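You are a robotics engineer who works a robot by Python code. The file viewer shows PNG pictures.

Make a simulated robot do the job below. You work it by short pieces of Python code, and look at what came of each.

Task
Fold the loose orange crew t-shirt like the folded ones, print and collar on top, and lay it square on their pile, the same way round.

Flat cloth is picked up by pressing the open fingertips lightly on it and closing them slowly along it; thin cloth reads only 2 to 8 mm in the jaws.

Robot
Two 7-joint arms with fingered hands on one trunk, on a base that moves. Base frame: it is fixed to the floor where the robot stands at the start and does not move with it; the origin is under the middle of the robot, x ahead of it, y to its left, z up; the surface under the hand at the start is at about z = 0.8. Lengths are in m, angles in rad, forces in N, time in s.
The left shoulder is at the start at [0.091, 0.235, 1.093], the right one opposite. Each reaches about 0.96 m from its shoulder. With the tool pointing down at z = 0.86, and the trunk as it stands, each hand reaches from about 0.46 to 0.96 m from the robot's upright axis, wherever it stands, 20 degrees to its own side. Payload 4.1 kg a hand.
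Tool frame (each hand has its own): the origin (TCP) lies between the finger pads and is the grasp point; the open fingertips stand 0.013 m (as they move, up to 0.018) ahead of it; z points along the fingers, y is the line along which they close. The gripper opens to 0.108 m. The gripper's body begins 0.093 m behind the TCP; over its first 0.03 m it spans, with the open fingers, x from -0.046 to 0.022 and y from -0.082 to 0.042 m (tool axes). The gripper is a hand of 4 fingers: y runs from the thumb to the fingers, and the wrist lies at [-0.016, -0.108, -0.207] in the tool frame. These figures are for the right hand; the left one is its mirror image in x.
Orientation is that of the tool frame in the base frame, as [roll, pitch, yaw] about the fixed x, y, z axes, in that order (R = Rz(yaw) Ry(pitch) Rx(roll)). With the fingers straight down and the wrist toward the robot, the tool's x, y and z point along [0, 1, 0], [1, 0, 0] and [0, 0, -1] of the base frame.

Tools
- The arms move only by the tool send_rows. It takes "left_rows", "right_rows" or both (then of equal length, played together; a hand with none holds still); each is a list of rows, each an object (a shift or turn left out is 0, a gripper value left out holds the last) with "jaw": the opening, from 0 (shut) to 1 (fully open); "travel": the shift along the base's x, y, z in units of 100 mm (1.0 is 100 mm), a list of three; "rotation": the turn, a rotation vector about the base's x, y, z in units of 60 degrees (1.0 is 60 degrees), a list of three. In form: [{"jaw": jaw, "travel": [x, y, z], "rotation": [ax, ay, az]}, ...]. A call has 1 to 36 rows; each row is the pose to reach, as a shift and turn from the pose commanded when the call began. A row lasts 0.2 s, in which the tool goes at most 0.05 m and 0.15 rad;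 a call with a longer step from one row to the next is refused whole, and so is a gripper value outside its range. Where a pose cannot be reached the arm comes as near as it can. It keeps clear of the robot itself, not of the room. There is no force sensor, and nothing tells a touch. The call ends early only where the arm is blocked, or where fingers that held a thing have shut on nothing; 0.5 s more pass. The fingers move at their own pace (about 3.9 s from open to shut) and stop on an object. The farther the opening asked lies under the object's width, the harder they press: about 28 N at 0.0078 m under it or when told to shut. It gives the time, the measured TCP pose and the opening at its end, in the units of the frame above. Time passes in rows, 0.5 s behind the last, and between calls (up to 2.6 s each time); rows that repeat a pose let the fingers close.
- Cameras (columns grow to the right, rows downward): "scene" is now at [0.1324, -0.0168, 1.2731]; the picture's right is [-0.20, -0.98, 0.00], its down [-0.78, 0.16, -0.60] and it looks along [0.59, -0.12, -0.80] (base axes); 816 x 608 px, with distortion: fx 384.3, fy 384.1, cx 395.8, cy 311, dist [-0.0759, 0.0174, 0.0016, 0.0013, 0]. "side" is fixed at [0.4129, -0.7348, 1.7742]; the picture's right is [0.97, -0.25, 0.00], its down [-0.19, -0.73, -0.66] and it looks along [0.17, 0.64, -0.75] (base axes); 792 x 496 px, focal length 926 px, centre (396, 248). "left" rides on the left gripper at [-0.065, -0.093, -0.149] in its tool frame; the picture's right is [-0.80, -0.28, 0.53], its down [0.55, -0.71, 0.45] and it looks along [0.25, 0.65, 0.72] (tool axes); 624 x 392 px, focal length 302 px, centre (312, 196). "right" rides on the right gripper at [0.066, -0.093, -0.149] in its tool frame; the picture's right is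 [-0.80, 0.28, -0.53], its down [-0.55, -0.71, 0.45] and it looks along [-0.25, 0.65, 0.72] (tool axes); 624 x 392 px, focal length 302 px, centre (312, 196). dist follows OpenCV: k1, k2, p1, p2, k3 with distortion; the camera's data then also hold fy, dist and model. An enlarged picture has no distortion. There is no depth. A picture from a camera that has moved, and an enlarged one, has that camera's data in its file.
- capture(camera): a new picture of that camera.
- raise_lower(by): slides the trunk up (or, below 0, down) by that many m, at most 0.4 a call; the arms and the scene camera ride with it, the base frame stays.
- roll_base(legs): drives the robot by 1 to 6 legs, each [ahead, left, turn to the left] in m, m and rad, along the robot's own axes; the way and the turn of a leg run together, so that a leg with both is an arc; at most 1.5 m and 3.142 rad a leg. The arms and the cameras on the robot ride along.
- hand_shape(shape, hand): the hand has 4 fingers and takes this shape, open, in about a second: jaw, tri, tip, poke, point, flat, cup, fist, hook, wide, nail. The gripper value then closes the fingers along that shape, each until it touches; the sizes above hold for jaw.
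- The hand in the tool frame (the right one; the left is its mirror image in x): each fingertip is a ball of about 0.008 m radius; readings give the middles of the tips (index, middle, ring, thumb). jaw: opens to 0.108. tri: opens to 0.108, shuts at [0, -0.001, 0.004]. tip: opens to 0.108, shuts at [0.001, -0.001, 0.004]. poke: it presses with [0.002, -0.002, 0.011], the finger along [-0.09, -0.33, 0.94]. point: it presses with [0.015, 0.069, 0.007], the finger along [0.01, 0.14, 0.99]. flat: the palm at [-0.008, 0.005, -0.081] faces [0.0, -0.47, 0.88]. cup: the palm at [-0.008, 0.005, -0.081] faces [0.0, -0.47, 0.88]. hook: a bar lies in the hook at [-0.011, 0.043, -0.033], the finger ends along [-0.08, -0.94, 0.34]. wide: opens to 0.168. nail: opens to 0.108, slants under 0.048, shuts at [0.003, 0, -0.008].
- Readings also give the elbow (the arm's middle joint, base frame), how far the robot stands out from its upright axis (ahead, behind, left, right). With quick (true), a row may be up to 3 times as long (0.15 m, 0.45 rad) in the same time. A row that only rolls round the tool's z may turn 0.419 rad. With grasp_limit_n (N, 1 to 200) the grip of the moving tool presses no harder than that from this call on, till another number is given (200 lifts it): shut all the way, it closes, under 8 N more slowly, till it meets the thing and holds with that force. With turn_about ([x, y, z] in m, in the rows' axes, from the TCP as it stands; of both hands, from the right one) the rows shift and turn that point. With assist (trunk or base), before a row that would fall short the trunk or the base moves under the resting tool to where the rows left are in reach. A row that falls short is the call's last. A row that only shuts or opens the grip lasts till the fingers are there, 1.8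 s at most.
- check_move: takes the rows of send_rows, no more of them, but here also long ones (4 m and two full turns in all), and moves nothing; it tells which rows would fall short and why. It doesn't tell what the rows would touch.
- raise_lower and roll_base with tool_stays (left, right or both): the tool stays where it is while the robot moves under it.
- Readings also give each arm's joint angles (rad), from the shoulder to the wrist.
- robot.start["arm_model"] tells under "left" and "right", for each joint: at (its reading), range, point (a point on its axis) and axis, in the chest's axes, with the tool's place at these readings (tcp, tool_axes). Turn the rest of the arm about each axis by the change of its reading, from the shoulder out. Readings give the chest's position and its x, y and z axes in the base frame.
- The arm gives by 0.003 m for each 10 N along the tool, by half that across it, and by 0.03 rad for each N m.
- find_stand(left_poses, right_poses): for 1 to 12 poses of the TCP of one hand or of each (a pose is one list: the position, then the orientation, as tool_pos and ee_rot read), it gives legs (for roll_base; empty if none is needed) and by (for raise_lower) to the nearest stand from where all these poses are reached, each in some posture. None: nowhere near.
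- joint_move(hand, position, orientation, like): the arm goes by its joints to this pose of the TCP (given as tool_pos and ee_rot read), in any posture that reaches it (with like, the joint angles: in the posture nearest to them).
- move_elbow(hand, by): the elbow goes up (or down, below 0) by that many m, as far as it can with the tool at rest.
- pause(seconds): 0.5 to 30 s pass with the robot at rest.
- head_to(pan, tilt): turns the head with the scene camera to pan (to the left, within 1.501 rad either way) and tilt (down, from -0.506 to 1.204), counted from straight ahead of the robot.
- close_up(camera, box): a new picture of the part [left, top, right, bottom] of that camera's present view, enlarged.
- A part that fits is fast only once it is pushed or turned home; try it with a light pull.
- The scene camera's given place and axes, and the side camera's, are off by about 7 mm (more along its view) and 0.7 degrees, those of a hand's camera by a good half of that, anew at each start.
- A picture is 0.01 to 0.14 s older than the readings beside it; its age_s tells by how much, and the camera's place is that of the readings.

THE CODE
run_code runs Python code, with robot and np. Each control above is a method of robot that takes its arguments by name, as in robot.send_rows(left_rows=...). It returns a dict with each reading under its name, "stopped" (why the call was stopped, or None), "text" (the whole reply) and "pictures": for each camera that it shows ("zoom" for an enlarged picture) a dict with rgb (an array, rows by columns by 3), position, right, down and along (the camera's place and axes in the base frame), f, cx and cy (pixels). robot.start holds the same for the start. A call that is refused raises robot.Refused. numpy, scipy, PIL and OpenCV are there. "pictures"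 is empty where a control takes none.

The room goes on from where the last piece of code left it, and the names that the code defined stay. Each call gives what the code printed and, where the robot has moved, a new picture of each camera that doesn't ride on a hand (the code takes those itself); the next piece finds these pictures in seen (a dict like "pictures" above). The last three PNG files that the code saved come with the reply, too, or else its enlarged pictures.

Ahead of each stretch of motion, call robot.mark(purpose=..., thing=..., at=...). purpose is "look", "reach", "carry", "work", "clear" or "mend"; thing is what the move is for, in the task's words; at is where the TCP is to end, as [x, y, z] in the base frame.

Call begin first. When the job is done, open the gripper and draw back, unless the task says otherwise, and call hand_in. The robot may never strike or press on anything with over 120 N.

Request:
begin()

```text
The code runs in /workdir/runs/start0.
clock: 0.0
left_tool_pos: [0.673, 0.1522, 1.0179]
left_ee_rot: [3.14, -0.002, 1.573]
left_finger_gap: 0.1075
left_shape: jaw
left_fingertips: [[-0.0098, 0.0614, 0.0033], [0.0104, 0.061, 0.0039], [0.0288, 0.0625, 0.0002], [0.0065, -0.0612, 0.0018]]
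left_joint angles: [1.304, 0.913, -0.857, 2.002, 1.035, -1.681, 1.215]
left_elbow: [0.412, 0.446, 1.089]
right_tool_pos: [0.4762, -0.297, 1.0338]
right_ee_rot: [-3.14, -0.002, 1.571]
right_finger_gap: 0.1079
right_shape: jaw
right_fingertips: [[0.0087, 0.0615, 0.0036], [-0.0096, 0.0616, 0.004], [-0.0276, 0.0623, 0.0001], [-0.0073, -0.0615, 0.0019]]
right_joint angles: [0.899, 1.438, -0.23, 2.187, -1.724, 1.672, -2.251]
right_elbow: [0.237, -0.59, 1.111]
trunk travel left (down, up): [-0.585, 0.355]
robot x, y, heading: [-0.0001, 0.0005, -0.001]
stands out: [0.76, 0.29, 0.52, 0.67]
chest position: [0.0042, -0.0008, 1.0776]
chest axes: [[1.0, 0.0, -0.0039], [0.0, 1.0, 0.0008], [0.0039, -0.0008, 1.0]]
head pan, tilt: [-0.202, 0.923]
at 0 s; pictures: scene, side
```

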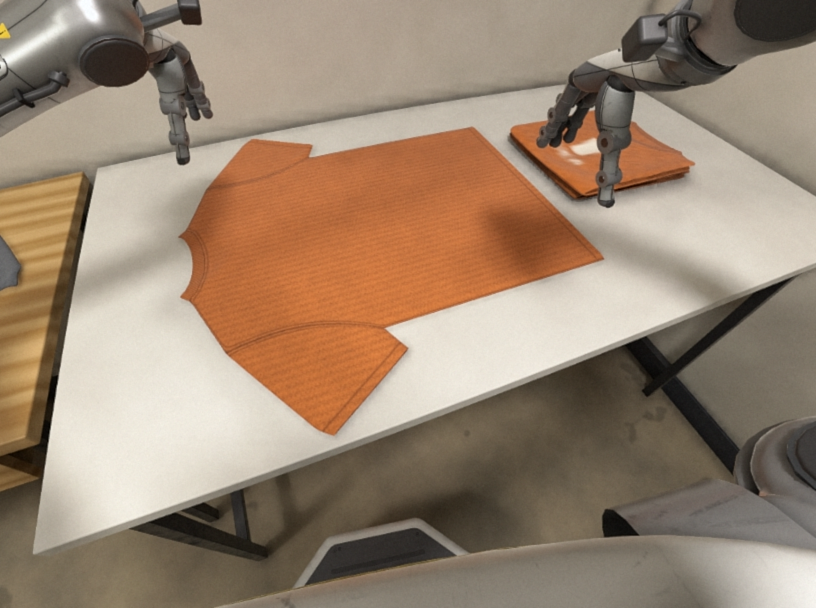

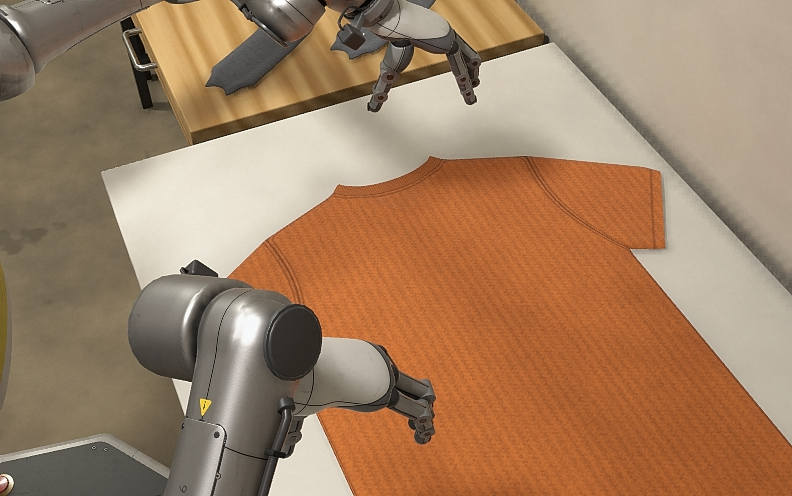

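```python
import json, os
from PIL import Image
print(robot.start.keys())
for k,v in robot.start.items():
    if k not in('pictures','text'): print(k,v)
for k,p in robot.start['pictures'].items():
    print(k,{a:b for a,b in p.items() if a!='rgb'})
r=robot.close_up(camera='scene',box=[490,90,720,230])
z=r['pictures']['zoom']; print({a:b for a,b in z.items() if a!='rgb'}, z['rgb'].shape)
Image.fromarray(z['rgb']).save('z1.png')
for c in('left','right'):
    r=robot.capture(camera=c); p=r['pictures'][c]; Image.fromarray(p['rgb']).save(c+'.png'); print({a:b for a,b in p.items() if a!='rgb'})
print(os.listdir('.'))
```

```text
dict_keys(['stopped', 'text', 'clock', 'left_tool_pos', 'left_ee_rot', 'left_finger_gap', 'left_shape', 'left_fingertips', 'left_joint angles', 'left_elbow', 'right_tool_pos', 'right_ee_rot', 'right_finger_gap', 'right_shape', 'right_fingertips', 'right_joint angles', 'right_elbow', 'trunk travel left (down, up)', 'robot x, y, heading', 'stands out', 'chest position', 'chest axes', 'head pan, tilt', 'pictures', 'arm_model'])
stopped None
clock 0.0
left_tool_pos [0.673, 0.1522, 1.0179]
left_ee_rot [3.14, -0.002, 1.573]
left_finger_gap 0.1075
left_shape jaw
left_fingertips [[-0.0098, 0.0614, 0.0033], [0.0104, 0.061, 0.0039], [0.0288, 0.0625, 0.0002], [0.0065, -0.0612, 0.0018]]
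left_joint angles [1.304, 0.913, -0.857, 2.002, 1.035, -1.681, 1.215]
left_elbow [0.412, 0.446, 1.089]
right_tool_pos [0.4762, -0.297, 1.0338]
right_ee_rot [-3.14, -0.002, 1.571]
right_finger_gap 0.1079
right_shape jaw
right_fingertips [[0.0087, 0.0615, 0.0036], [-0.0096, 0.0616, 0.004], [-0.0276, 0.0623, 0.0001], [-0.0073, -0.0615, 0.0019]]
right_joint angles [0.899, 1.438, -0.23, 2.187, -1.724, 1.672, -2.251]
right_elbow [0.237, -0.59, 1.111]
trunk travel left (down, up) [-0.585, 0.355]
robot x, y, heading [-0.0001, 0.0005, -0.001]
stands out [0.76, 0.29, 0.52, 0.67]
chest position [0.0042, -0.0008, 1.0776]
chest axes [[1.0, 0.0, -0.0039], [0.0, 1.0, 0.0008], [0.0039, -0.0008, 1.0]]
head pan, tilt [-0.202, 0.923]
arm_model {'left': {'at': [1.30341, 0.91333, -0.85783, 2.00137, 1.03481, -1.68128, 1.2151], 'range': [[-1.15192, 2.96706], [-0.40143, 2.56563], [-2.56563, 2.56563], [0.03491, 2.51327], [-2.86234, 2.86234], [-2.00713, 2.00713], [-3.00197, 3.00197]], 'point': [[0.0658, 0.1665, 0.0004], [0.0867, 0.2354, 0.0157], [0.1774, 0.3058, 0.0119], [0.4074, 0.4469, 0.0127], [0.4598, 0.3563, 0.0474], [0.555, 0.1699, 0.1516], [0.5885, 0.17, 0.1079]], 'axis': [[0.0011, -0.9556, -0.2948], [0.2606, -0.2843, 0.9226], [-0.7889, -0.6136, 0.0337], [0.1669, -0.2668, -0.9492], [-0.2082, 0.9314, -0.2984], [-0.7434, -0.349, -0.5706], [-0.6088, -0.0004, 0.7933]], 'slides': [False, False, False, False, False, False, False], 'tcp': [0.6651, 0.1538, -0.0544], 'tool_axes': [[-0.0009, 1.0, -0.0003], [1.0, 0.0009, 0.0088], [0.0088, -0.0002, -1.0]]}, 'right': {'at': [0.89797, 1.43745, -0.23056, 2.18777, -1.72526, 1.6722, -2.2513], 'range': [[-1.15192, 2.96706], [-0.40143, 2.56563], [-2.56563, 2.56563], [0.03491, 2.51327], [-2.86234, 2.86234], [-2.00713, 2.00713], [-3.00197, 3.00197]], 'point':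 [[0.0658, -0.1648, 0.0007], [0.0828, -0.236, 0.0086], [0.1205, -0.3445, 0.011], [0.2327, -0.5888, 0.0346], [0.3011, -0.5262, 0.0943], [0.3586, -0.3115, 0.1668], [0.392, -0.3115, 0.1231]], 'axis': [[-0.0011, -0.9551, 0.2963], [-0.6202, -0.2317, -0.7494], [0.3283, -0.9443, 0.0202], [-0.5518, -0.1744, 0.8155], [0.4354, 0.7738, 0.4601], [-0.618, 0.6285, -0.4723], [0.6072, 0.0, -0.7945]], 'slides': [False, False, False, False, False, False, False], 'tcp': [0.4682, -0.2954, -0.0394], 'tool_axes': [[-0.0007, 1.0, -0.0005], [1.0, 0.0007, 0.0068], [0.0068, -0.0005, -1.0]]}}
scene {'position': array([ 0.1324, -0.0168,  1.2731]), 'right': array([-0.2007, -0.9797,  0.    ]), 'down': array([-0.7842,  0.1606, -0.5994]), 'along': array([ 0.5872, -0.1203, -0.8005]), 'f': 384.3, 'cx': 395.8, 'cy': 311.0, 'fy': 384.1, 'dist': array([-0.0759,  0.0174,  0.0016,  0.0013,  0.    ]), 'model': 'radial', 'age_s': 0.024}
right {'position': array([ 0.3833, -0.2309,  1.1822]), 'right': array([ 0.2847, -0.797 ,  0.5326]), 'down': array([-0.7057, -0.5503, -0.4462]), 'along': array([ 0.6488, -0.2489, -0.7191]), 'f': 302.3, 'cx': 312.0, 'cy': 196.0, 'age_s': 0.037}
left {'position': array([0.5791, 0.0864, 1.1668]), 'right': array([-0.2819, -0.7985, -0.5319]), 'down': array([-0.706 ,  0.5481, -0.4484]), 'along': array([ 0.6496,  0.2492, -0.7183]), 'f': 302.3, 'cx': 312.0, 'cy': 196.0, 'age_s': 0.053}
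side {'position': array([ 0.4129, -0.7348,  1.7742]), 'right': array([ 0.9675, -0.253 ,  0.    ]), 'down': array([-0.1897, -0.7254, -0.6617]), 'along': array([ 0.1674,  0.6402, -0.7498]), 'f': 925.5, 'cx': 396.0, 'cy': 248.0, 'age_s': 0.105}
{'position': array([ 0.1324, -0.0168,  1.2731]), 'right': array([-0.2007, -0.9797,  0.    ]), 'down': array([-0.7842,  0.1606, -0.5994]), 'along': array([ 0.5872, -0.1203, -0.8005]), 'f': 1247.8, 'cx': -308.3, 'cy': 820.7, 'age_s': 0.024} (606, 816, 3)
{'position': array([0.5791, 0.0864, 1.1668]), 'right': array([-0.2819, -0.7985, -0.5319]), 'down': array([-0.706 ,  0.5481, -0.4484]), 'along': array([ 0.6496,  0.2492, -0.7183]), 'f': 302.3, 'cx': 312.0, 'cy': 196.0, 'age_s': 0.053}
{'position': array([ 0.3833, -0.2309,  1.1822]), 'right': array([ 0.2847, -0.797 ,  0.5326]), 'down': array([-0.7057, -0.5503, -0.4462]), 'along': array([ 0.6488, -0.2489, -0.7191]), 'f': 302.3, 'cx': 312.0, 'cy': 196.0, 'age_s': 0.037}
['now.json', '.link', '.new', '.mark', '.shown', 'z1.png', 'printed.txt', 'left.png', 'pics', 'right.png']
at 0 s; pictures: z1.png, left.png, right.png
```

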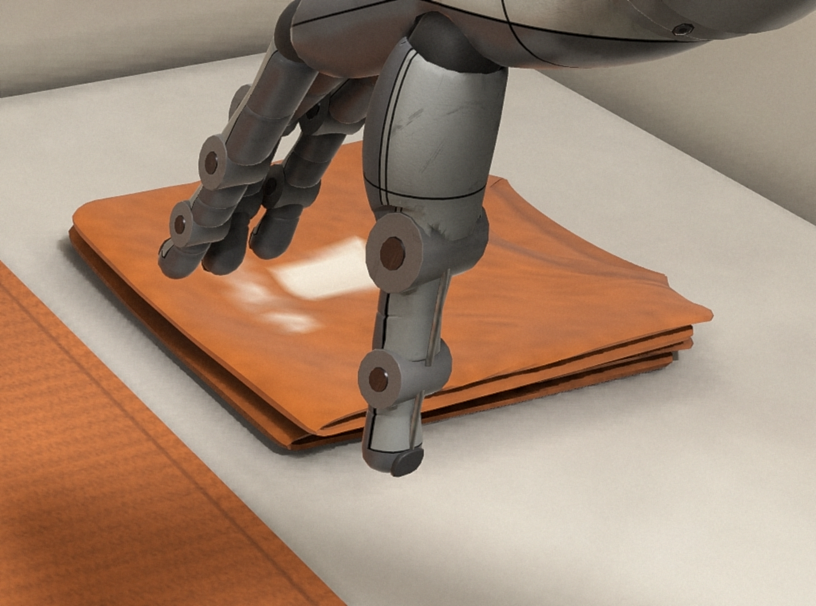

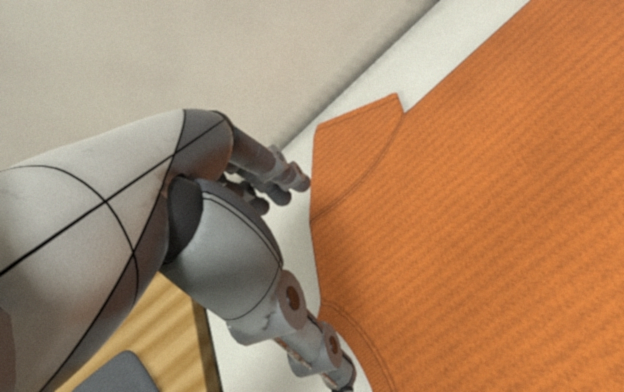

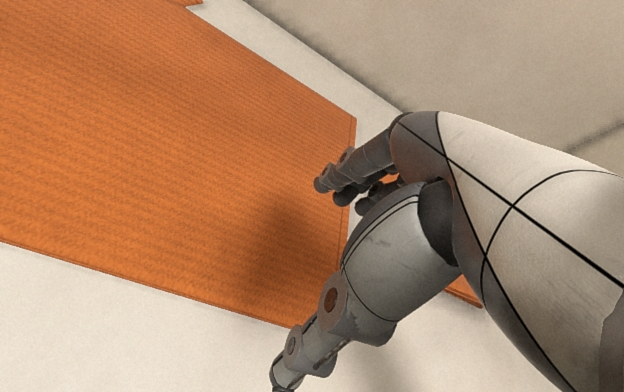

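```python
import cv2
from scipy.spatial.transform import Rotation as Rot
def ray(p,u,v):
    if 'dist' in p and p.get('dist') is not None:
        K=np.array([[p['f'],0,p['cx']],[0,p.get('fy',p['f']),p['cy']],[0,0,1]])
        x,y=cv2.undistortPointsIter(np.array([[[u,v]]],float),K,np.array(p['dist']),None,None,(3,50,1e-9))[0,0]
    else:
        x=(u-p['cx'])/p['f'];y=(v-p['cy'])/p['f']
    d=x*np.array(p['right'])+y*np.array(p['down'])+np.array(p['along'])
    return np.array(p['position']),d/np.linalg.norm(d)
def bp(p,u,v,z):
    o,d=ray(p,u,v); return o+d*(z-o[2])/d[2]
def proj(p,P):
    P=np.asarray(P,float)-np.array(p['position'])
    zz=P@np.array(p['along']);x=P@np.array(p['right'])/zz;y=P@np.array(p['down'])/zz
    if p.get('dist') is not None:
        k1,k2,p1,p2,k3=p['dist'];r2=x*x+y*y;f=1+k1*r2+k2*r2*r2+k3*r2**3
        x,y=x*f+2*p1*x*y+p2*(r2+2*x*x),y*f+p1*(r2+2*y*y)+2*p2*x*y
    u=p['f']*x+p['cx'];v=p.get('fy',p['f'])*y+p['cy']
    u=np.where(zz>0.01,u,-1e4)
    return np.stack([u,v],-1)
def tri(obs):
    A=np.zeros((3,3));b=np.zeros(3)
    for p,u,v in obs:
        o,d=ray(p,u,v);M=np.eye(3)-np.outer(d,d);A+=M;b+=M@o
    X=np.linalg.solve(A,b)
    return X,[np.round(proj(p,X)-[u,v],1) for p,u,v in obs]
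def ortho(p,z,xr=(0.2,1.2),yr=(-1.0,0.5),s=800,grid=0.1,name=None):
    # picture: up = +x, left = +y
    H=int((xr[1]-xr[0])*s);W=int((yr[1]-yr[0])*s)
    xs=xr[1]-(np.arange(H))/s; ys=yr[1]-(np.arange(W))/s
    X,Y=np.meshgrid(xs,ys,indexing='ij')
    uv=proj(p,np.stack([X,Y,np.full_like(X,z)],-1)).astype(np.float32)
    im=cv2.remap(p['rgb'],uv[...,0],uv[...,1],cv2.INTER_CUBIC)
    if grid:
        ov=im.copy()
        for x in np.arange(np.ceil(xr[0]/grid)*grid,xr[1],grid):
            r=int(round((xr[1]-x)*s));cv2.line(ov,(0,r),(W,r),(0,90,255),1);cv2.putText(im,'%.2f'%x,(2,r-2),0,0.4,(0,0,255),1);cv2.putText(ov,'%.2f'%x,(2,r-2),0,0.4,(0,0,255),1)
        for y in np.arange(np.ceil(yr[0]/grid)*grid,yr[1],grid):
            c=int(round((yr[1]-y)*s));cv2.line(ov,(c,0),(c,H),(0,90,255),1);cv2.putText(im,'%.2f'%y,(c+2,12),0,0.4,(0,0,255),1);cv2.putText(ov,'%.2f'%y,(c+2,12),0,0.4,(0,0,255),1)
        im=cv2.addWeighted(im,0.65,ov,0.35,0)
    if name: Image.fromarray(im).save(name)
    return im
S0=robot.start['pictures']
sc,sd,lc,rc=S0['scene'],S0['side'],S0['left'],S0['right']
print(tri([(sc,250,140),(sd,661,171),(lc,317,126)]))
print(tri([(sc,311,144),(sd,665,248),(lc,396,93)]))
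print(tri([(sc,179,237),(sd,431,156)]))
print(tri([(sc,181,296),(sd,338,185)]))
print(tri([(sc,473,127),(rc,356,119)]))
print(tri([(sc,34,553),(sd,101,172)]))
print(tri([(sc,98,169),(sd,554,42)]))
ortho(sc,0.8,name='o1.png');ortho(sd,0.8,name='o2.png')
```

```text
(array([1.06259009, 0.15263948, 0.79459011]), [array([1. , 0.5]), array([-0.1, -0.9]), array([-0.6,  0.2])])
(array([0.99812676, 0.00563417, 0.79891969]), [array([1.6, 0.8]), array([ 0.1, -2. ]), array([-0.8,  0.5])])
(array([0.73277839, 0.27343817, 0.79547957]), [array([0.9, 0.7]), array([ 0.1, -1.3])])
(array([0.58025439, 0.24746945, 0.79659738]), [array([1.5, 1. ]), array([ 0.3, -1.9])])
(array([ 1.02000206, -0.39661605,  0.79256727]), [array([-0.4, -1.1]), array([-0.4,  1.2])])
(array([0.23559709, 0.37946027, 0.78477134]), [array([2.6, 1.2]), array([ 0.6, -1.9])])
(array([1.02419216, 0.503712  , 0.79450426]), [array([1.5, 0.9]), array([-0.1, -1.9])])
at 0 s; pictures: o1.png, o2.png
```

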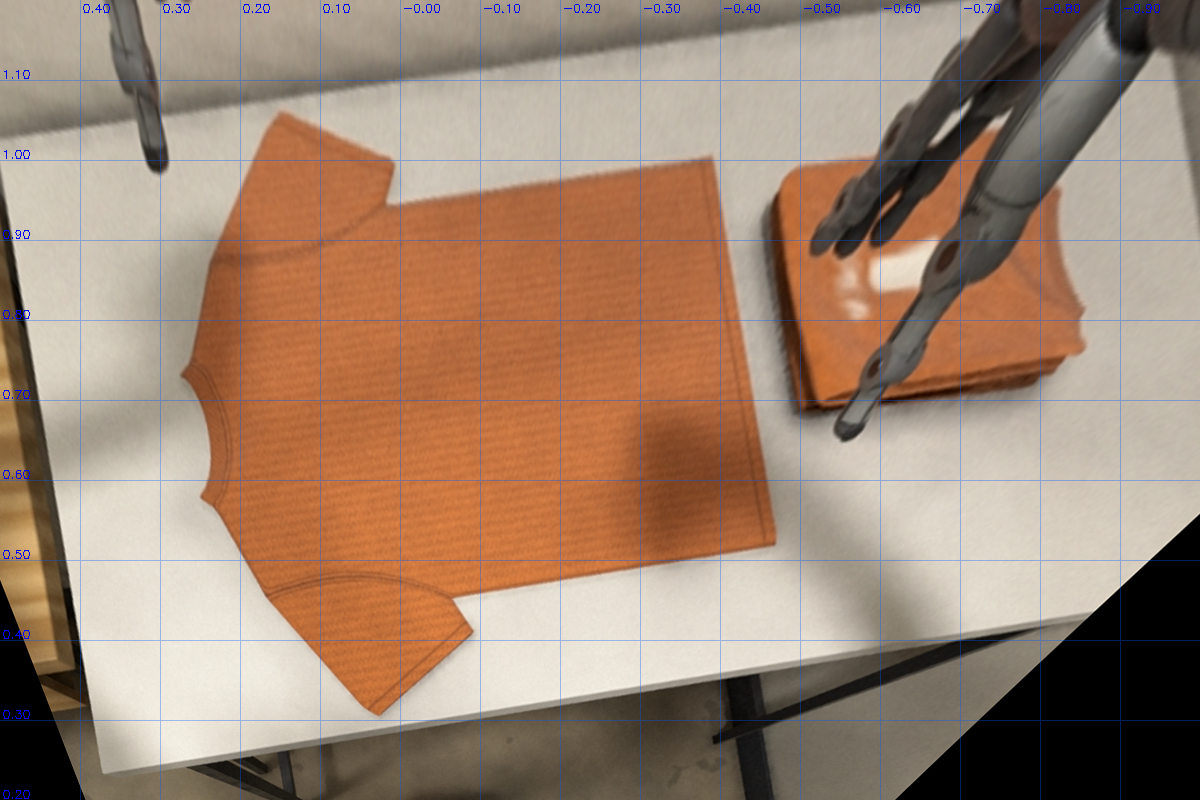

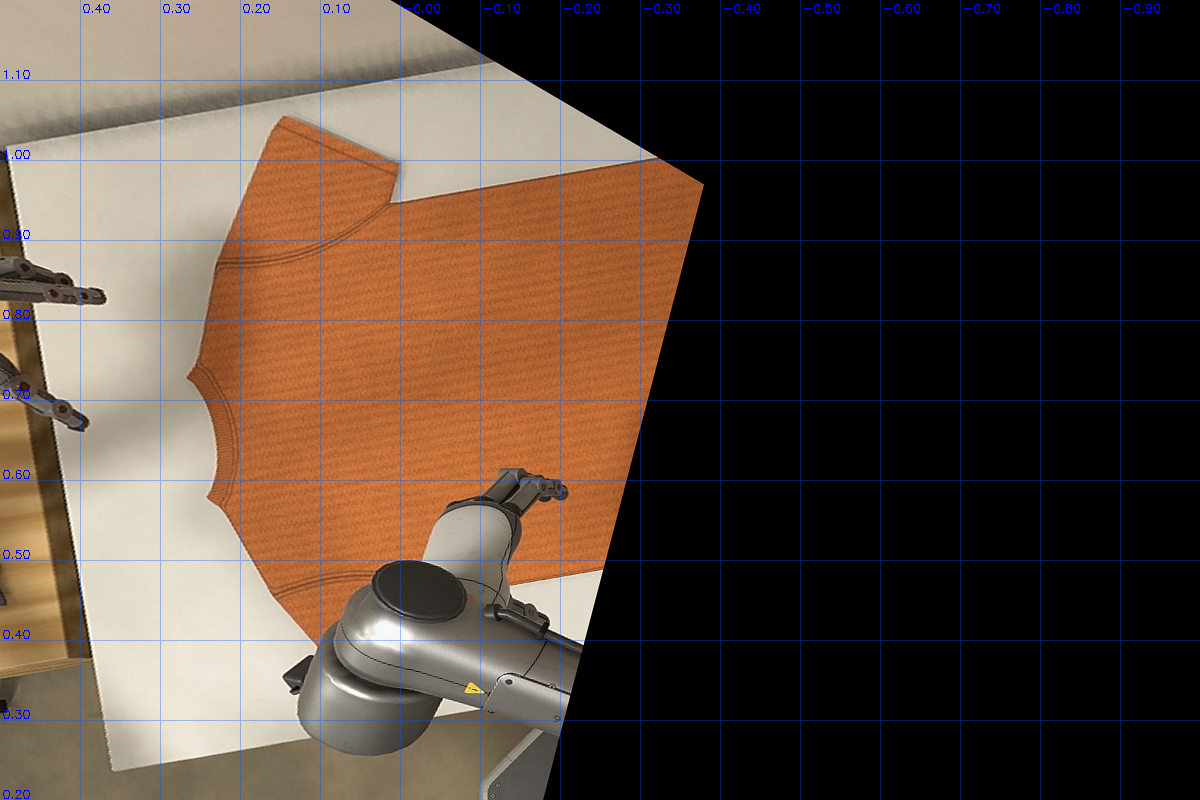

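```python
def zoom(cam,box,name=None):
    z=robot.close_up(camera=cam,box=[int(b) for b in box])['pictures']['zoom']
    if name: Image.fromarray(z['rgb']).save(name)
    return z
za=zoom('scene',[500,110,636,212],'z1.png')
zb=zoom('scene',[580,105,716,207],'z2.png')
zc=zoom('right',[400,230,530,330],'z3.png')
```

```text
at 0 s; pictures: z1.png, z2.png, z3.png
```

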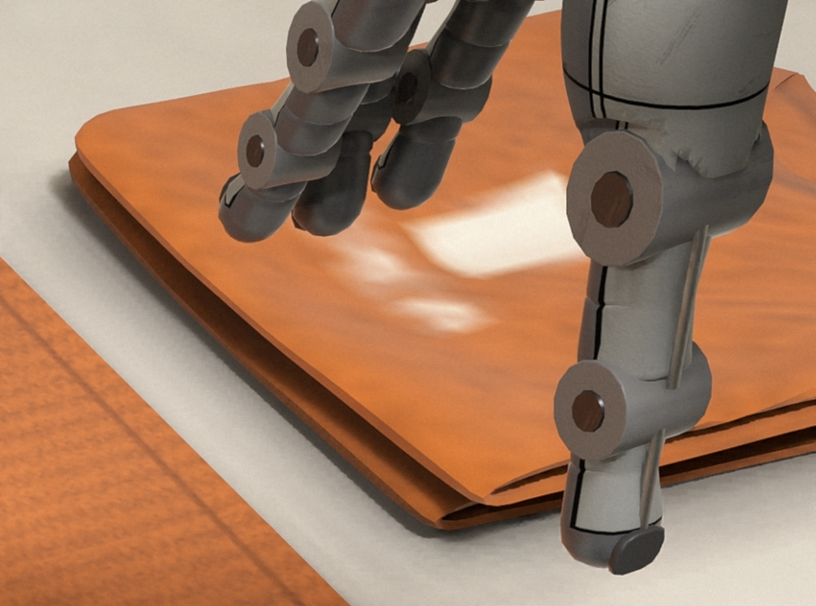

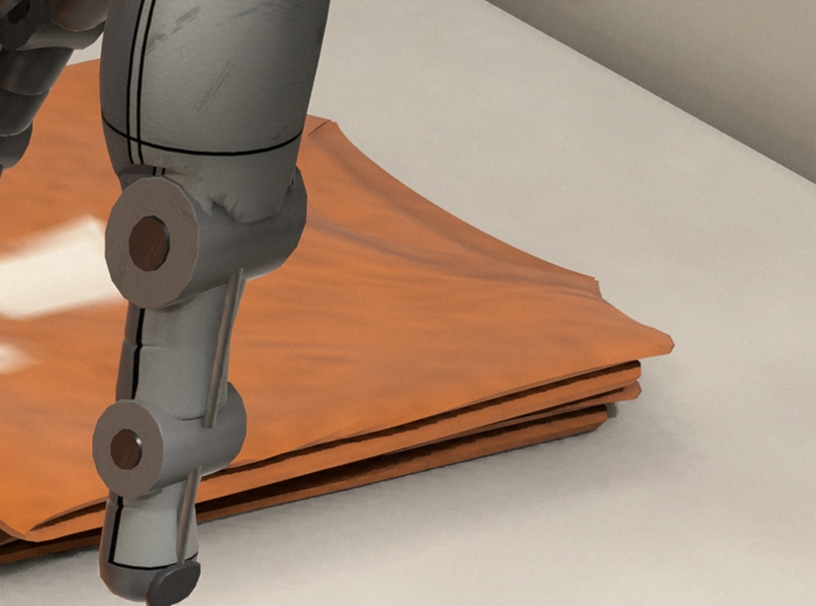

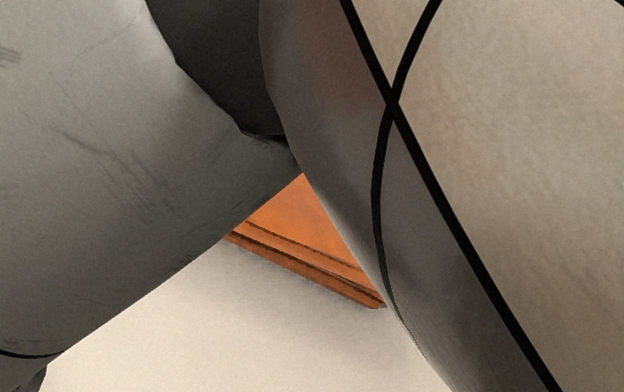

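```python
za=zoom('side',[310,130,470,230],'z1.png')
zb=zoom('scene',[270,310,440,440],'z2.png')
zc=zoom('side',[560,140,720,270],'z3.png')
```

```text
at 0 s; pictures: z1.png, z2.png, z3.png
```

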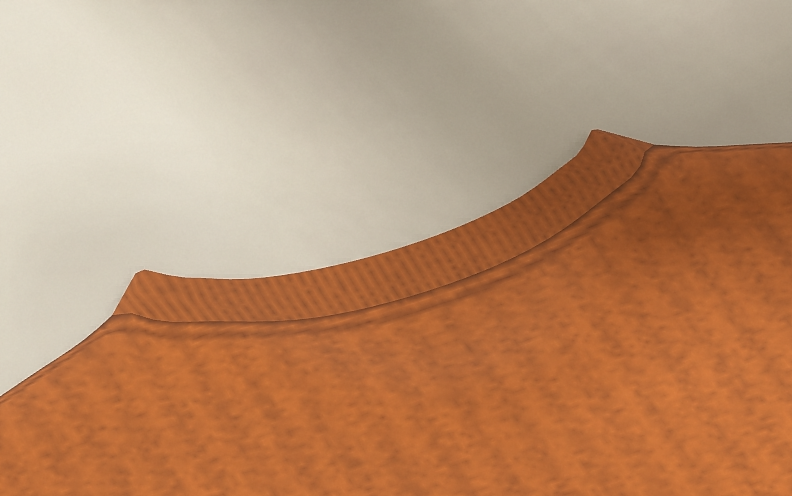

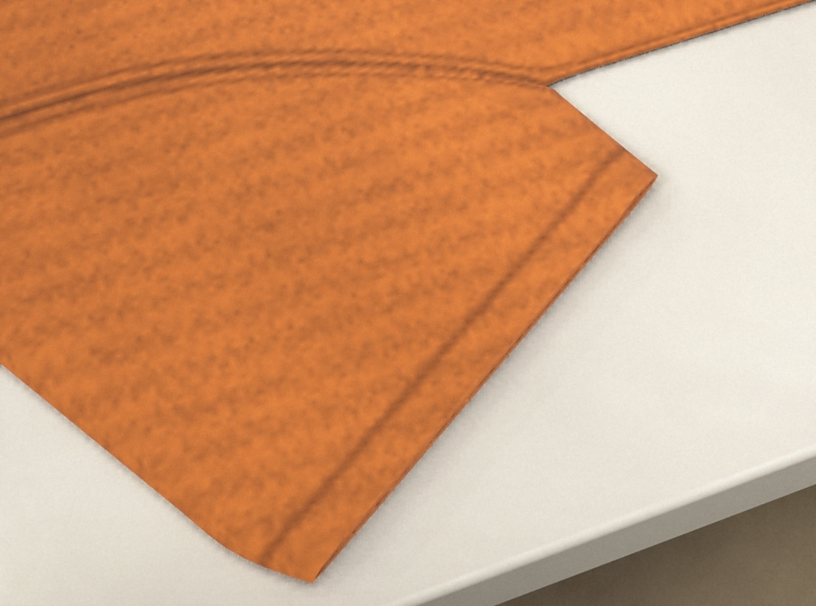

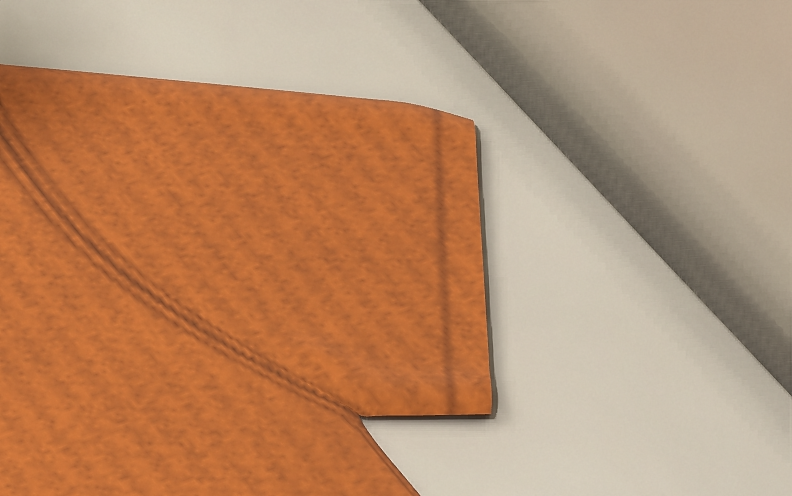

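```python
from scipy.optimize import least_squares
from scipy.spatial import cKDTree
def orange(rgb):
    h=cv2.cvtColor(cv2.GaussianBlur(rgb,(0,0),1.0),cv2.COLOR_RGB2HSV)
    return ((h[...,0]>4)&(h[...,0]<16)&(h[...,1]>125)&(h[...,2]>70))
def tiles(cam,boxes):
    out=[]
    for b in boxes:
        z=zoom(cam,b); m=orange(z['rgb']).astype(np.uint8)
        m=cv2.morphologyEx(m,cv2.MORPH_CLOSE,np.ones((7,7),np.uint8));m=cv2.morphologyEx(m,cv2.MORPH_OPEN,np.ones((5,5),np.uint8))
        cs,_=cv2.findContours(m,cv2.RETR_EXTERNAL,cv2.CHAIN_APPROX_NONE)
        H,W=m.shape
        hs=cv2.cvtColor(z['rgb'],cv2.COLOR_RGB2HSV)
        white=((hs[...,1]<60)&(hs[...,2]>150)).astype(np.uint8); white=cv2.dilate(white,np.ones((13,13),np.uint8))
        for c in cs:
            if cv2.contourArea(c)<3000: continue
            c=c[:,0,:]; k=(c[:,0]>4)&(c[:,1]>4)&(c[:,0]<W-5)&(c[:,1]<H-5)&(white[c[:,1],c[:,0]]>0)
            c=c[k].astype(float)
            out.append(np.stack([(c[:,0]-z['cx'])/z['f'],(c[:,1]-z['cy'])/z['f'],np.ones(len(c))],1))
    return np.concatenate(out)
C={}
C['scene']=tiles('scene',[[160,120,400,300],[160,270,400,450],[380,110,620,290],[380,230,620,410]])
C['side']=tiles('side',[[220,130,520,320],[490,130,790,320],[490,300,790,490]])
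C['left']=tiles('left',[[300,0,600,190],[290,190,590,380]])
C['right']=tiles('right',[[100,0,400,190],[0,180,300,370]])
def camRM(p): return np.stack([p['right'],p['down'],p['along']],1)
names=['scene','side','left','right']
def onplane(n,x,h):
    p=S0[n];R=Rot.from_rotvec(x[3:]).as_matrix()@camRM(p);o=np.array(p['position'])+x[:3]
    d=C[n]@R.T;return (o+d*((h-o[2])/d[:,2])[:,None])[:,:2]
P=onplane('scene',np.zeros(6),0.8);C['scene']=C['scene'][P[:,1]>-0.48+ (P[:,0]-0.52)*0.1]
for n in names[1:]: C[n]=C[n][::6]
print({n:len(C[n]) for n in names})
import matplotlib; matplotlib.use('Agg'); import matplotlib.pyplot as plt
plt.figure(figsize=(10,10))
for n in names:
    P=onplane(n,np.zeros(6),0.798);plt.plot(-P[:,1],P[:,0],'.',ms=1.5,label=n)
plt.axis('equal');plt.legend();plt.grid();plt.savefig('p.png')
# fingertips
def Rm(e): return Rot.from_euler('xyz',e).as_matrix()
def tips(r,h): return np.array(r[h+'_tool_pos'])+np.array(r[h+'_fingertips'])@Rm(r[h+'_ee_rot']).T
ims=[]
for cam,h,box in [('scene','left',[140,80,240,180]),('scene','right',[520,110,640,220]),('side','left',[360,40,500,130])]:
    z=zoom(cam,box);im=z['rgb'].copy()
    T=tips(robot.start,h)
    for t,(u,v) in zip(T,proj(z,T)):
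        rr=0.008*z['f']/((t-z['position'])@z['along']);cv2.circle(im,(int(u),int(v)),int(rr),(0,255,0),1)
    ims.append(cv2.resize(im,(int(im.shape[1]*500/im.shape[0]),500)))
Image.fromarray(np.hstack(ims)).save('t.png')
```

```text
{'scene': 4131, 'side': 348, 'left': 158, 'right': 175}
Traceback (most recent call last):
  File "code5", line 35, in <module>
    import matplotlib; matplotlib.use('Agg'); import matplotlib.pyplot as plt
    ^^^^^^^^^^^^^^^^^
ModuleNotFoundError: No module named 'matplotlib'
at 0 s; pictures: 019_zoom.png, 020_zoom.png, 021_zoom.png
```

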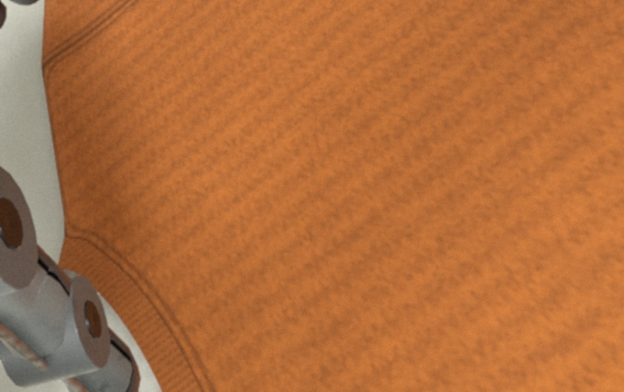

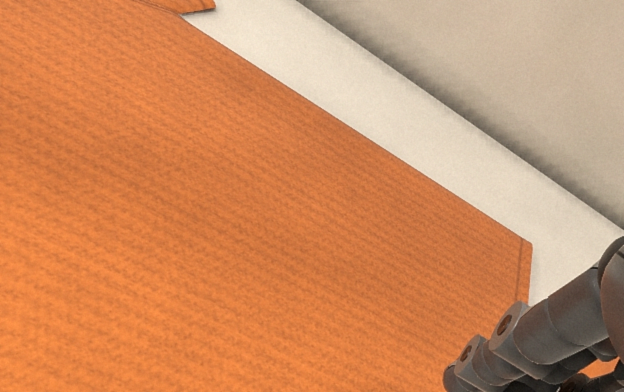

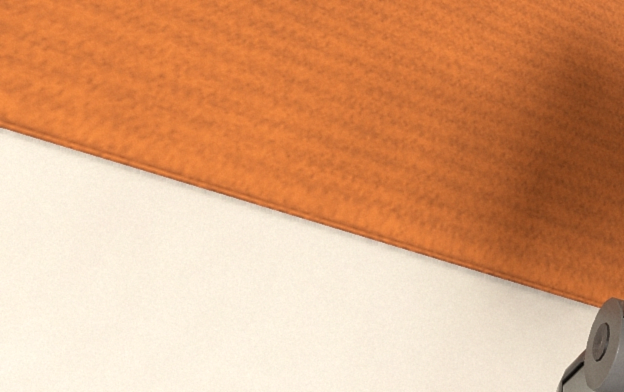

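```python
def plot(Ps,name,xr=(0.25,1.1),yr=(-0.55,0.35),s=1000):
    im=np.full((int((xr[1]-xr[0])*s),int((yr[1]-yr[0])*s),3),255,np.uint8)
    for P,c in zip(Ps,[(0,0,0),(255,0,0),(0,160,0),(0,0,255),(255,0,255)]):
        for x,y in P[:,:2]: cv2.circle(im,(int((yr[1]-y)*s),int((xr[1]-x)*s)),1,c,-1)
    Image.fromarray(im).save(name)
plot([onplane(n,np.zeros(6),0.798) for n in names],'p.png')
def Rm(e): return Rot.from_euler('xyz',e).as_matrix()
def tips(r,h): return np.array(r[h+'_tool_pos'])+np.array(r[h+'_fingertips'])@Rm(r[h+'_ee_rot']).T
ims=[];ZZ=[]
for cam,h,box in [('scene','left',[150,85,240,175]),('scene','right',[525,115,625,215]),('side','left',[360,30,490,130]),('side','right',[380,370,470,460]),('left','left',[230,130,330,230]),('right','right',[295,130,395,230])]:
    z=zoom(cam,box);im=z['rgb'].copy();ZZ.append(z)
    T=tips(robot.start,h)
    for t,(u,v) in zip(T,proj(z,T)):
        rr=0.008*z['f']/((t-z['position'])@z['along']);cv2.circle(im,(int(u),int(v)),int(rr),(0,255,0),1)
    print(im.shape,np.round(proj(z,T),1).tolist())
    ims.append(im)
def mosaic(ims,cols,name):
    H=max(i.shape[0] for i in ims);W=max(i.shape[1] for i in ims);rows=(len(ims)+cols-1)//cols
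    M=np.zeros((H*rows,W*cols,3),np.uint8)
    for k,i in enumerate(ims): M[(k//cols)*H:(k//cols)*H+i.shape[0],(k%cols)*W:(k%cols)*W+i.shape[1]]=i
    Image.fromarray(M).save(name)
mosaic(ims[:2],2,'t.png');mosaic(ims[2:],2,'t2.png')
```

```text
(606, 816, 3) [[490.0, 198.3], [400.3, 210.0], [310.5, 198.1], [343.4, 484.5]]
(606, 816, 3) [[225.6, 151.9], [303.4, 144.7], [385.2, 117.0], [603.4, 477.9]]
(496, 792, 3) [[597.4, 326.5], [572.4, 280.4], [557.6, 225.4], [120.8, 361.3]]
(496, 792, 3) [[282.0, 181.7], [310.9, 274.0], [344.0, 353.2], [-420.5, 421.4]]
(392, 624, 3) [[396.7, 202.2], [316.4, 263.7], [230.7, 301.3], [544.7, 934.3]]
(392, 624, 3) [[228.6, 208.3], [302.1, 262.2], [386.3, 301.6], [81.1, 947.7]]
at 0 s; pictures: p.png, t.png, t2.png
```

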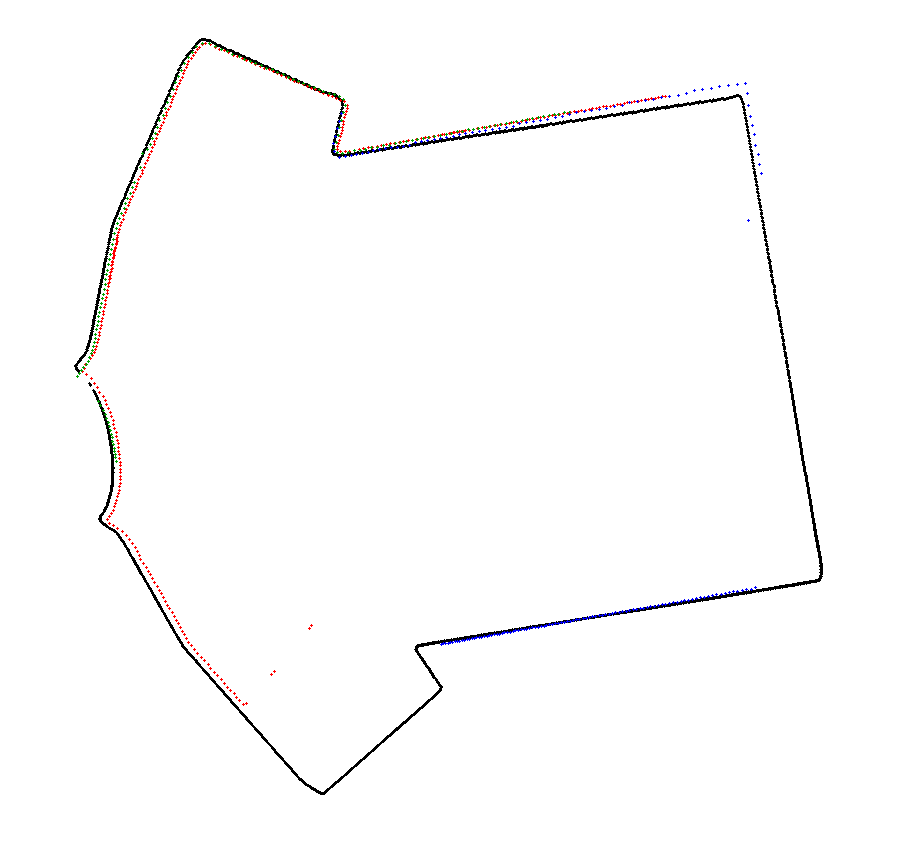

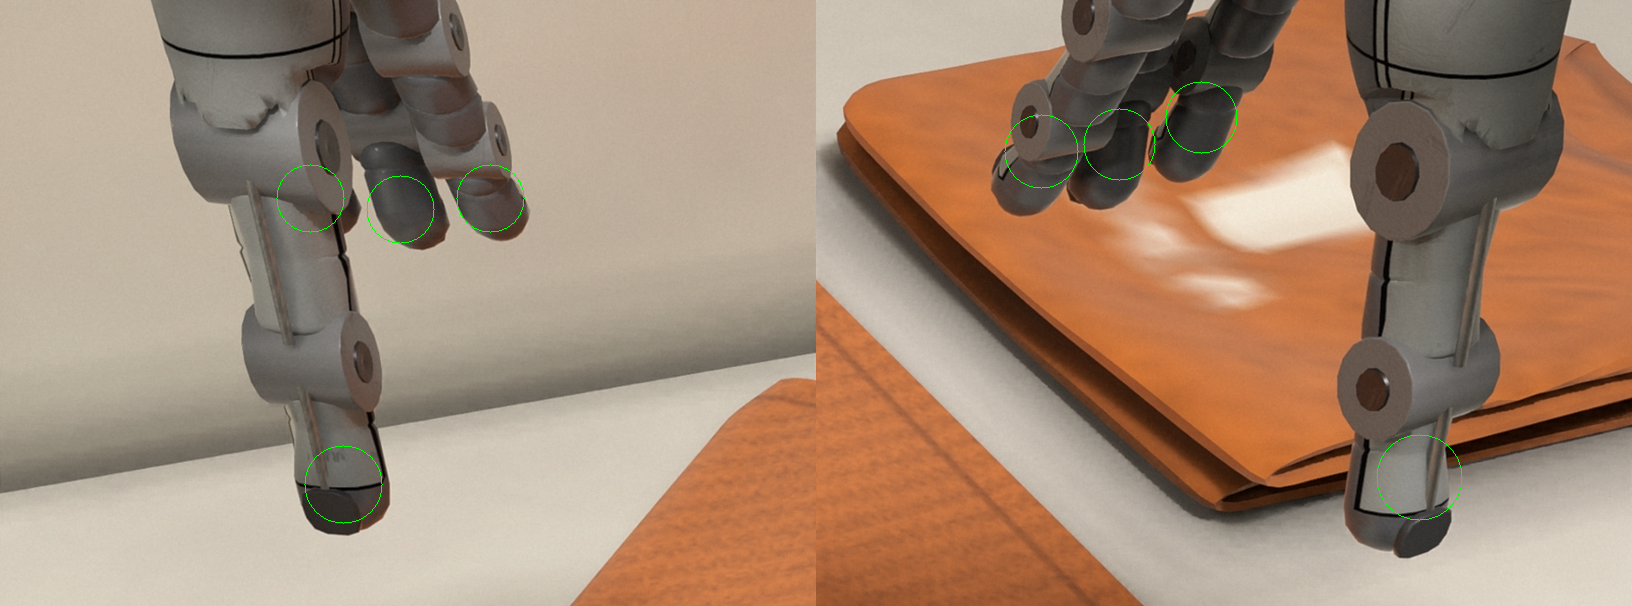

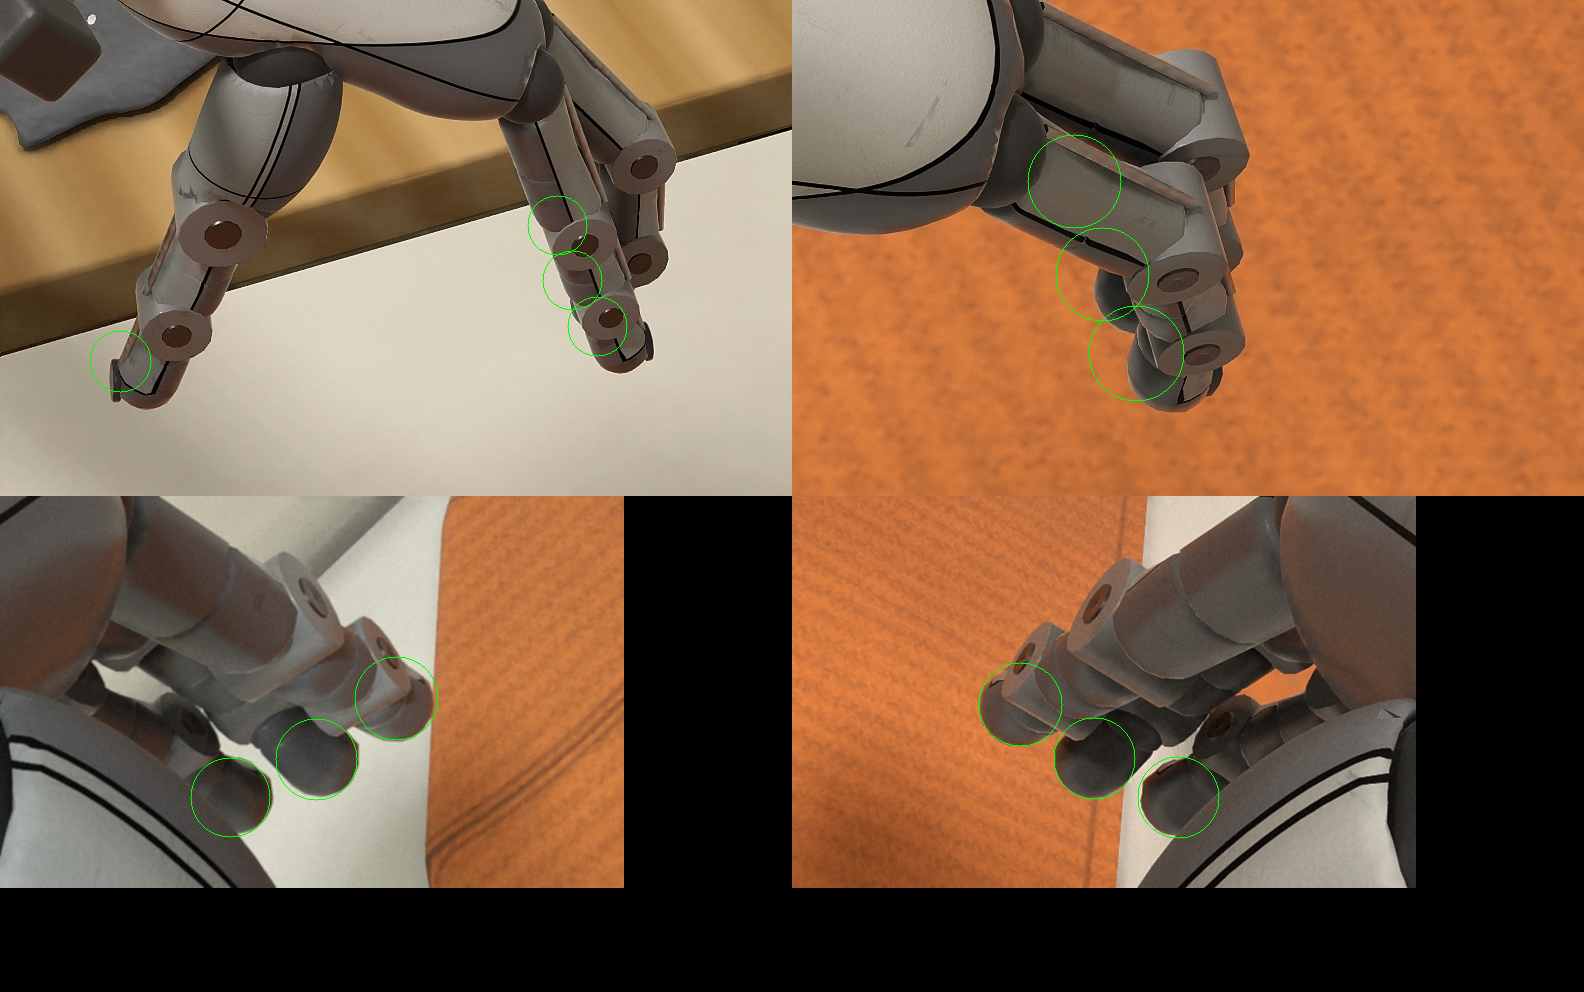

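```python
TL,TR=tips(robot.start,'left'),tips(robot.start,'right')
obs=[('scene',0,TL[0],495,207),('scene',0,TL[1],414,216),('scene',0,TL[3],347,494),
('scene',1,TR[0],211,180),('scene',1,TR[1],287,173),('scene',1,TR[2],371,147),('scene',1,TR[3],572,512),
('side',2,TL[0],621,345),('side',2,TL[3],146,380),('side',3,TR[2],381,367),('side',3,TR[1],348,288),
('left',4,TL[0],394,203),('left',4,TL[1],318,262),('left',4,TL[2],233,300),('right',5,TR[0],229,208),('right',5,TR[1],303,261),('right',5,TR[2],385,300)]
def corr(p,x):
    q=dict(p);R=Rot.from_rotvec(x[3:]).as_matrix()
    q['position']=np.array(p['position'])+x[:3]
    for k in('right','down','along'): q[k]=R@np.array(p[k])
    return q
def res(x):
    h=x[-1];X=dict(zip(names,x[:-1].reshape(4,6)));r=[]
    for n in names:
        s=1 if n in('scene','side') else 0.55
        r+=list(X[n][:3]/(0.005*s))+list(X[n][3:]/(0.008*s))
    for n,k,T,u,v in obs:
        z=corr(ZZ[k],X[n]);d=(T-z['position'])@z['along']
        r+=list((proj(z,T)-[u,v])*d/z['f']/0.001)
    ref=onplane('scene',X['scene'],h);t=cKDTree(ref)
    for n in names[1:]:
        P=onplane(n,X[n],h);d,i=t.query(P,k=12)
        nb=ref[i];c=nb.mean(1);Q=nb-c[:,None];cov=np.einsum('nki,nkj->nij',Q,Q);w,v=np.linalg.eigh(cov)
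        e=np.abs(((P-c)*v[:,:,0]).sum(1));r+=list(np.sqrt(np.log1p((e/0.002)**2))*0.6)
    return np.array(r)
x0=np.r_[np.zeros(24),0.798]
sol=least_squares(res,x0,x_scale=0.003,diff_step=None,max_nfev=60)
X=dict(zip(names,sol.x[:-1].reshape(4,6)));h0=sol.x[-1]
print(h0,{n:np.round(X[n],4) for n in names}); print(np.round(sol.fun[24:58],1))
print('sd h',np.sqrt(np.linalg.inv(sol.jac.T@sol.jac)[-1,-1]))
plot([onplane(n,X[n],h0) for n in names],'p.png')
# correction in camera axes
CAL={n:(camRM(S0[n]).T@X[n][:3],camRM(S0[n]).T@X[n][3:]) for n in names}
def fix(p,n):
    R=camRM(p);return corr(p,np.r_[R@CAL[n][0],R@CAL[n][1]])
scf=fix(sc,'scene')
for nm,(u,v) in dict(tn_l=(34,551),tf_l=(98,169),tn_r=(815,264),hem_n=(603,259),hem_f=(473,127),pit_n=(385,328),pit_f=(310,158),foot=(640,345)).items(): print(nm,np.round(bp(scf,u,v,h0),4))
```

```text
0.8030785535933564 {'scene': array([-0.0023, -0.0003,  0.0044, -0.0109, -0.    ,  0.006 ]), 'side': array([-0.0058, -0.0009,  0.0002,  0.0049,  0.0002, -0.0002]), 'left': array([-0.0016, -0.0004,  0.0001,  0.0061, -0.0023, -0.0045]), 'right': array([-0.0002, -0.0001,  0.0002,  0.0043, -0.0022, -0.0038])}
[ 0.7 -0.8 -1.3 -0.4  0.6 -1.3 -0.   0.8  0.2  1.  -0.5  1.   0.8 -0.
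 -0.  -0.4 -0.1 -0.4  0.2 -0.1  0.1 -0.1  0.6 -0.3 -0.1  0.2 -0.1  0.2
 -0.2  0.1 -0.3  0.2  0.2  0.1]
sd h 0.0013280686933615435
tn_l [0.231  0.3639 0.8031]
tf_l [1.0058 0.4976 0.8031]
tn_r [ 0.4426 -0.8859  0.8031]
hem_n [ 0.5244 -0.476   0.8031]
hem_f [ 1.0107 -0.3944  0.8031]
pit_n [ 0.451  -0.0696  0.8031]
pit_f [0.9392 0.0144 0.8031]
foot [ 0.3487 -0.4389  0.8031]
at 0 s; pictures: p.png
```

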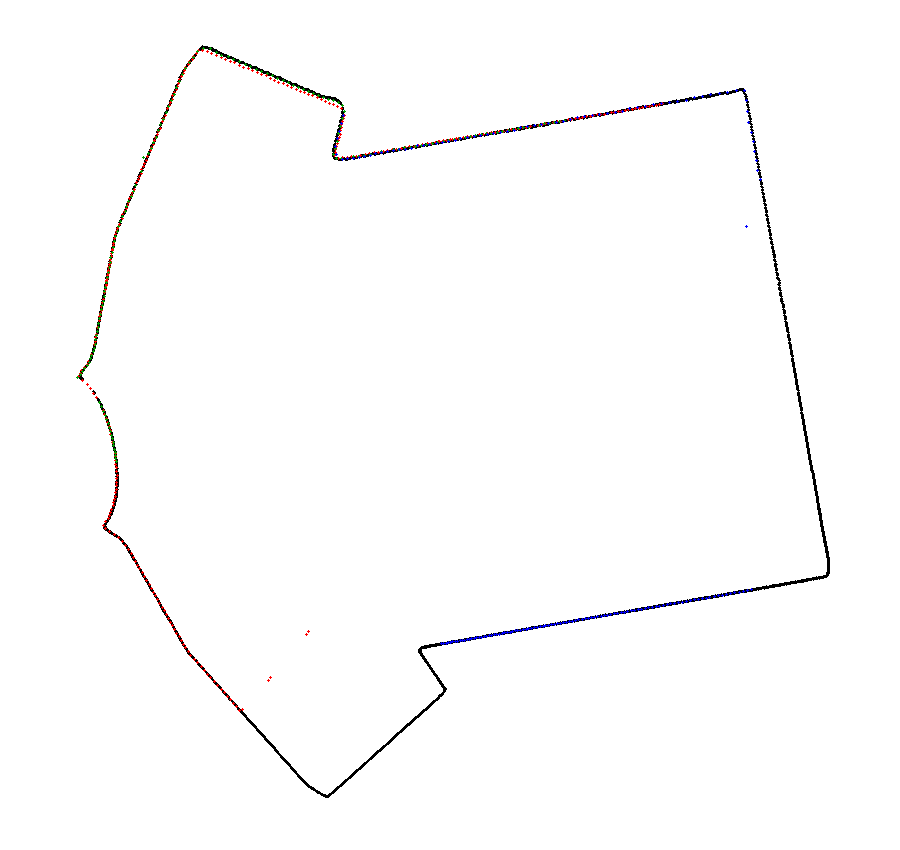

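```python
A=0.172
RT=Rot.from_euler('z',A).as_matrix()
def B(w,v,z=0.8): return RT@np.array([w,v,z])
def Tt(P): return np.asarray(P)@RT
def orth(p,z,wr=(0.25,1.15),vr=(-1.05,0.3),s=1000,grid=0.05,name=None):
    q=dict(p)
    for k in('position','right','down','along'): q[k]=Tt(p[k])
    return ortho(q,z,wr,vr,s,grid,name)
orth(scf,0.803,name='o1.png',grid=0.1)
P=Tt(np.c_[onplane('scene',X['scene'],h0),np.zeros(len(C['scene']))])
mid=(P[:,1]<-0.2)&(P[:,1]>-0.5)
for nm,k in(('near',mid&(P[:,0]<0.6)),('far',mid&(P[:,0]>0.6))): print(nm,np.polyfit(P[k,1],P[k,0],1))
k=(P[:,1]<-0.5)&(P[:,0]>0.47)&(P[:,0]<0.9);print('hem',np.polyfit(P[k,0],P[k,1],1),P[k,1].mean())
print(P[P[:,0].argmin()],P[P[:,0].argmax()],P[P[:,1].argmax()])
zp=fix(zoom('scene',[490,90,720,230]),'scene')
for nm,(u,v),z in [('bot near-left',(292,449),0.803),('bot far-left',(69,234),0.806),('bot near-right',(670,364),0.803),('top near-left',(318,433),0.828),('top far-left',(76,208),0.832),('top near-right',(712,316),0.832),('collar near',(666,276),0.832),('collar far',(503,177),0.832)]:
    print(nm,np.round(Tt(bp(zp,u,v,z)),3))
orth(zp,0.83,(0.5,1.0),(-1.05,-0.5),1500,name='o2.png')
for nm,(u,v) in dict(foot=(640,345),foot2=(735,470),footL=(240,540),base1=(330,537),base2=(420,518),base3=(470,553)).items(): print(nm,np.round(Tt(bp(scf,u,v,0.03)),3),np.round(Tt(bp(scf,u,v,0.3)),3))
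```

```text
near [-1.78526596e-04  4.33698330e-01]
far [-1.44714866e-04  9.27896710e-01]
hem [ 0.00325566 -0.56489024] -0.5627933796139737
[ 0.30245598 -0.03002279  0.        ] [ 1.06281802 -0.03451048  0.        ] [0.60537862 0.14354152 0.        ]
bot near-left [ 0.594 -0.623  0.803]
bot far-left [ 0.861 -0.626  0.806]
bot near-right [ 0.582 -0.92   0.803]
top near-left [ 0.577 -0.617  0.828]
top far-left [ 0.85  -0.617  0.832]
top near-right [ 0.586 -0.936  0.832]
collar near [ 0.634 -0.946  0.832]
collar far [ 0.781 -0.941  0.832]
foot [ 0.502 -1.23   0.03 ] [ 0.42  -0.972  0.3  ]
foot2 [ 0.    -1.193  0.03 ] [ 0.027 -0.944  0.3  ]
footL [0.388 0.325 0.03 ] [0.331 0.246 0.3  ]
base1 [0.308 0.079 0.03 ] [0.268 0.053 0.3  ]
base2 [ 0.262 -0.182  0.03 ] [ 0.233 -0.151  0.3  ]
base3 [ 0.127 -0.278  0.03 ] [ 0.127 -0.226  0.3  ]
at 0 s; pictures: o1.png, o2.png
```

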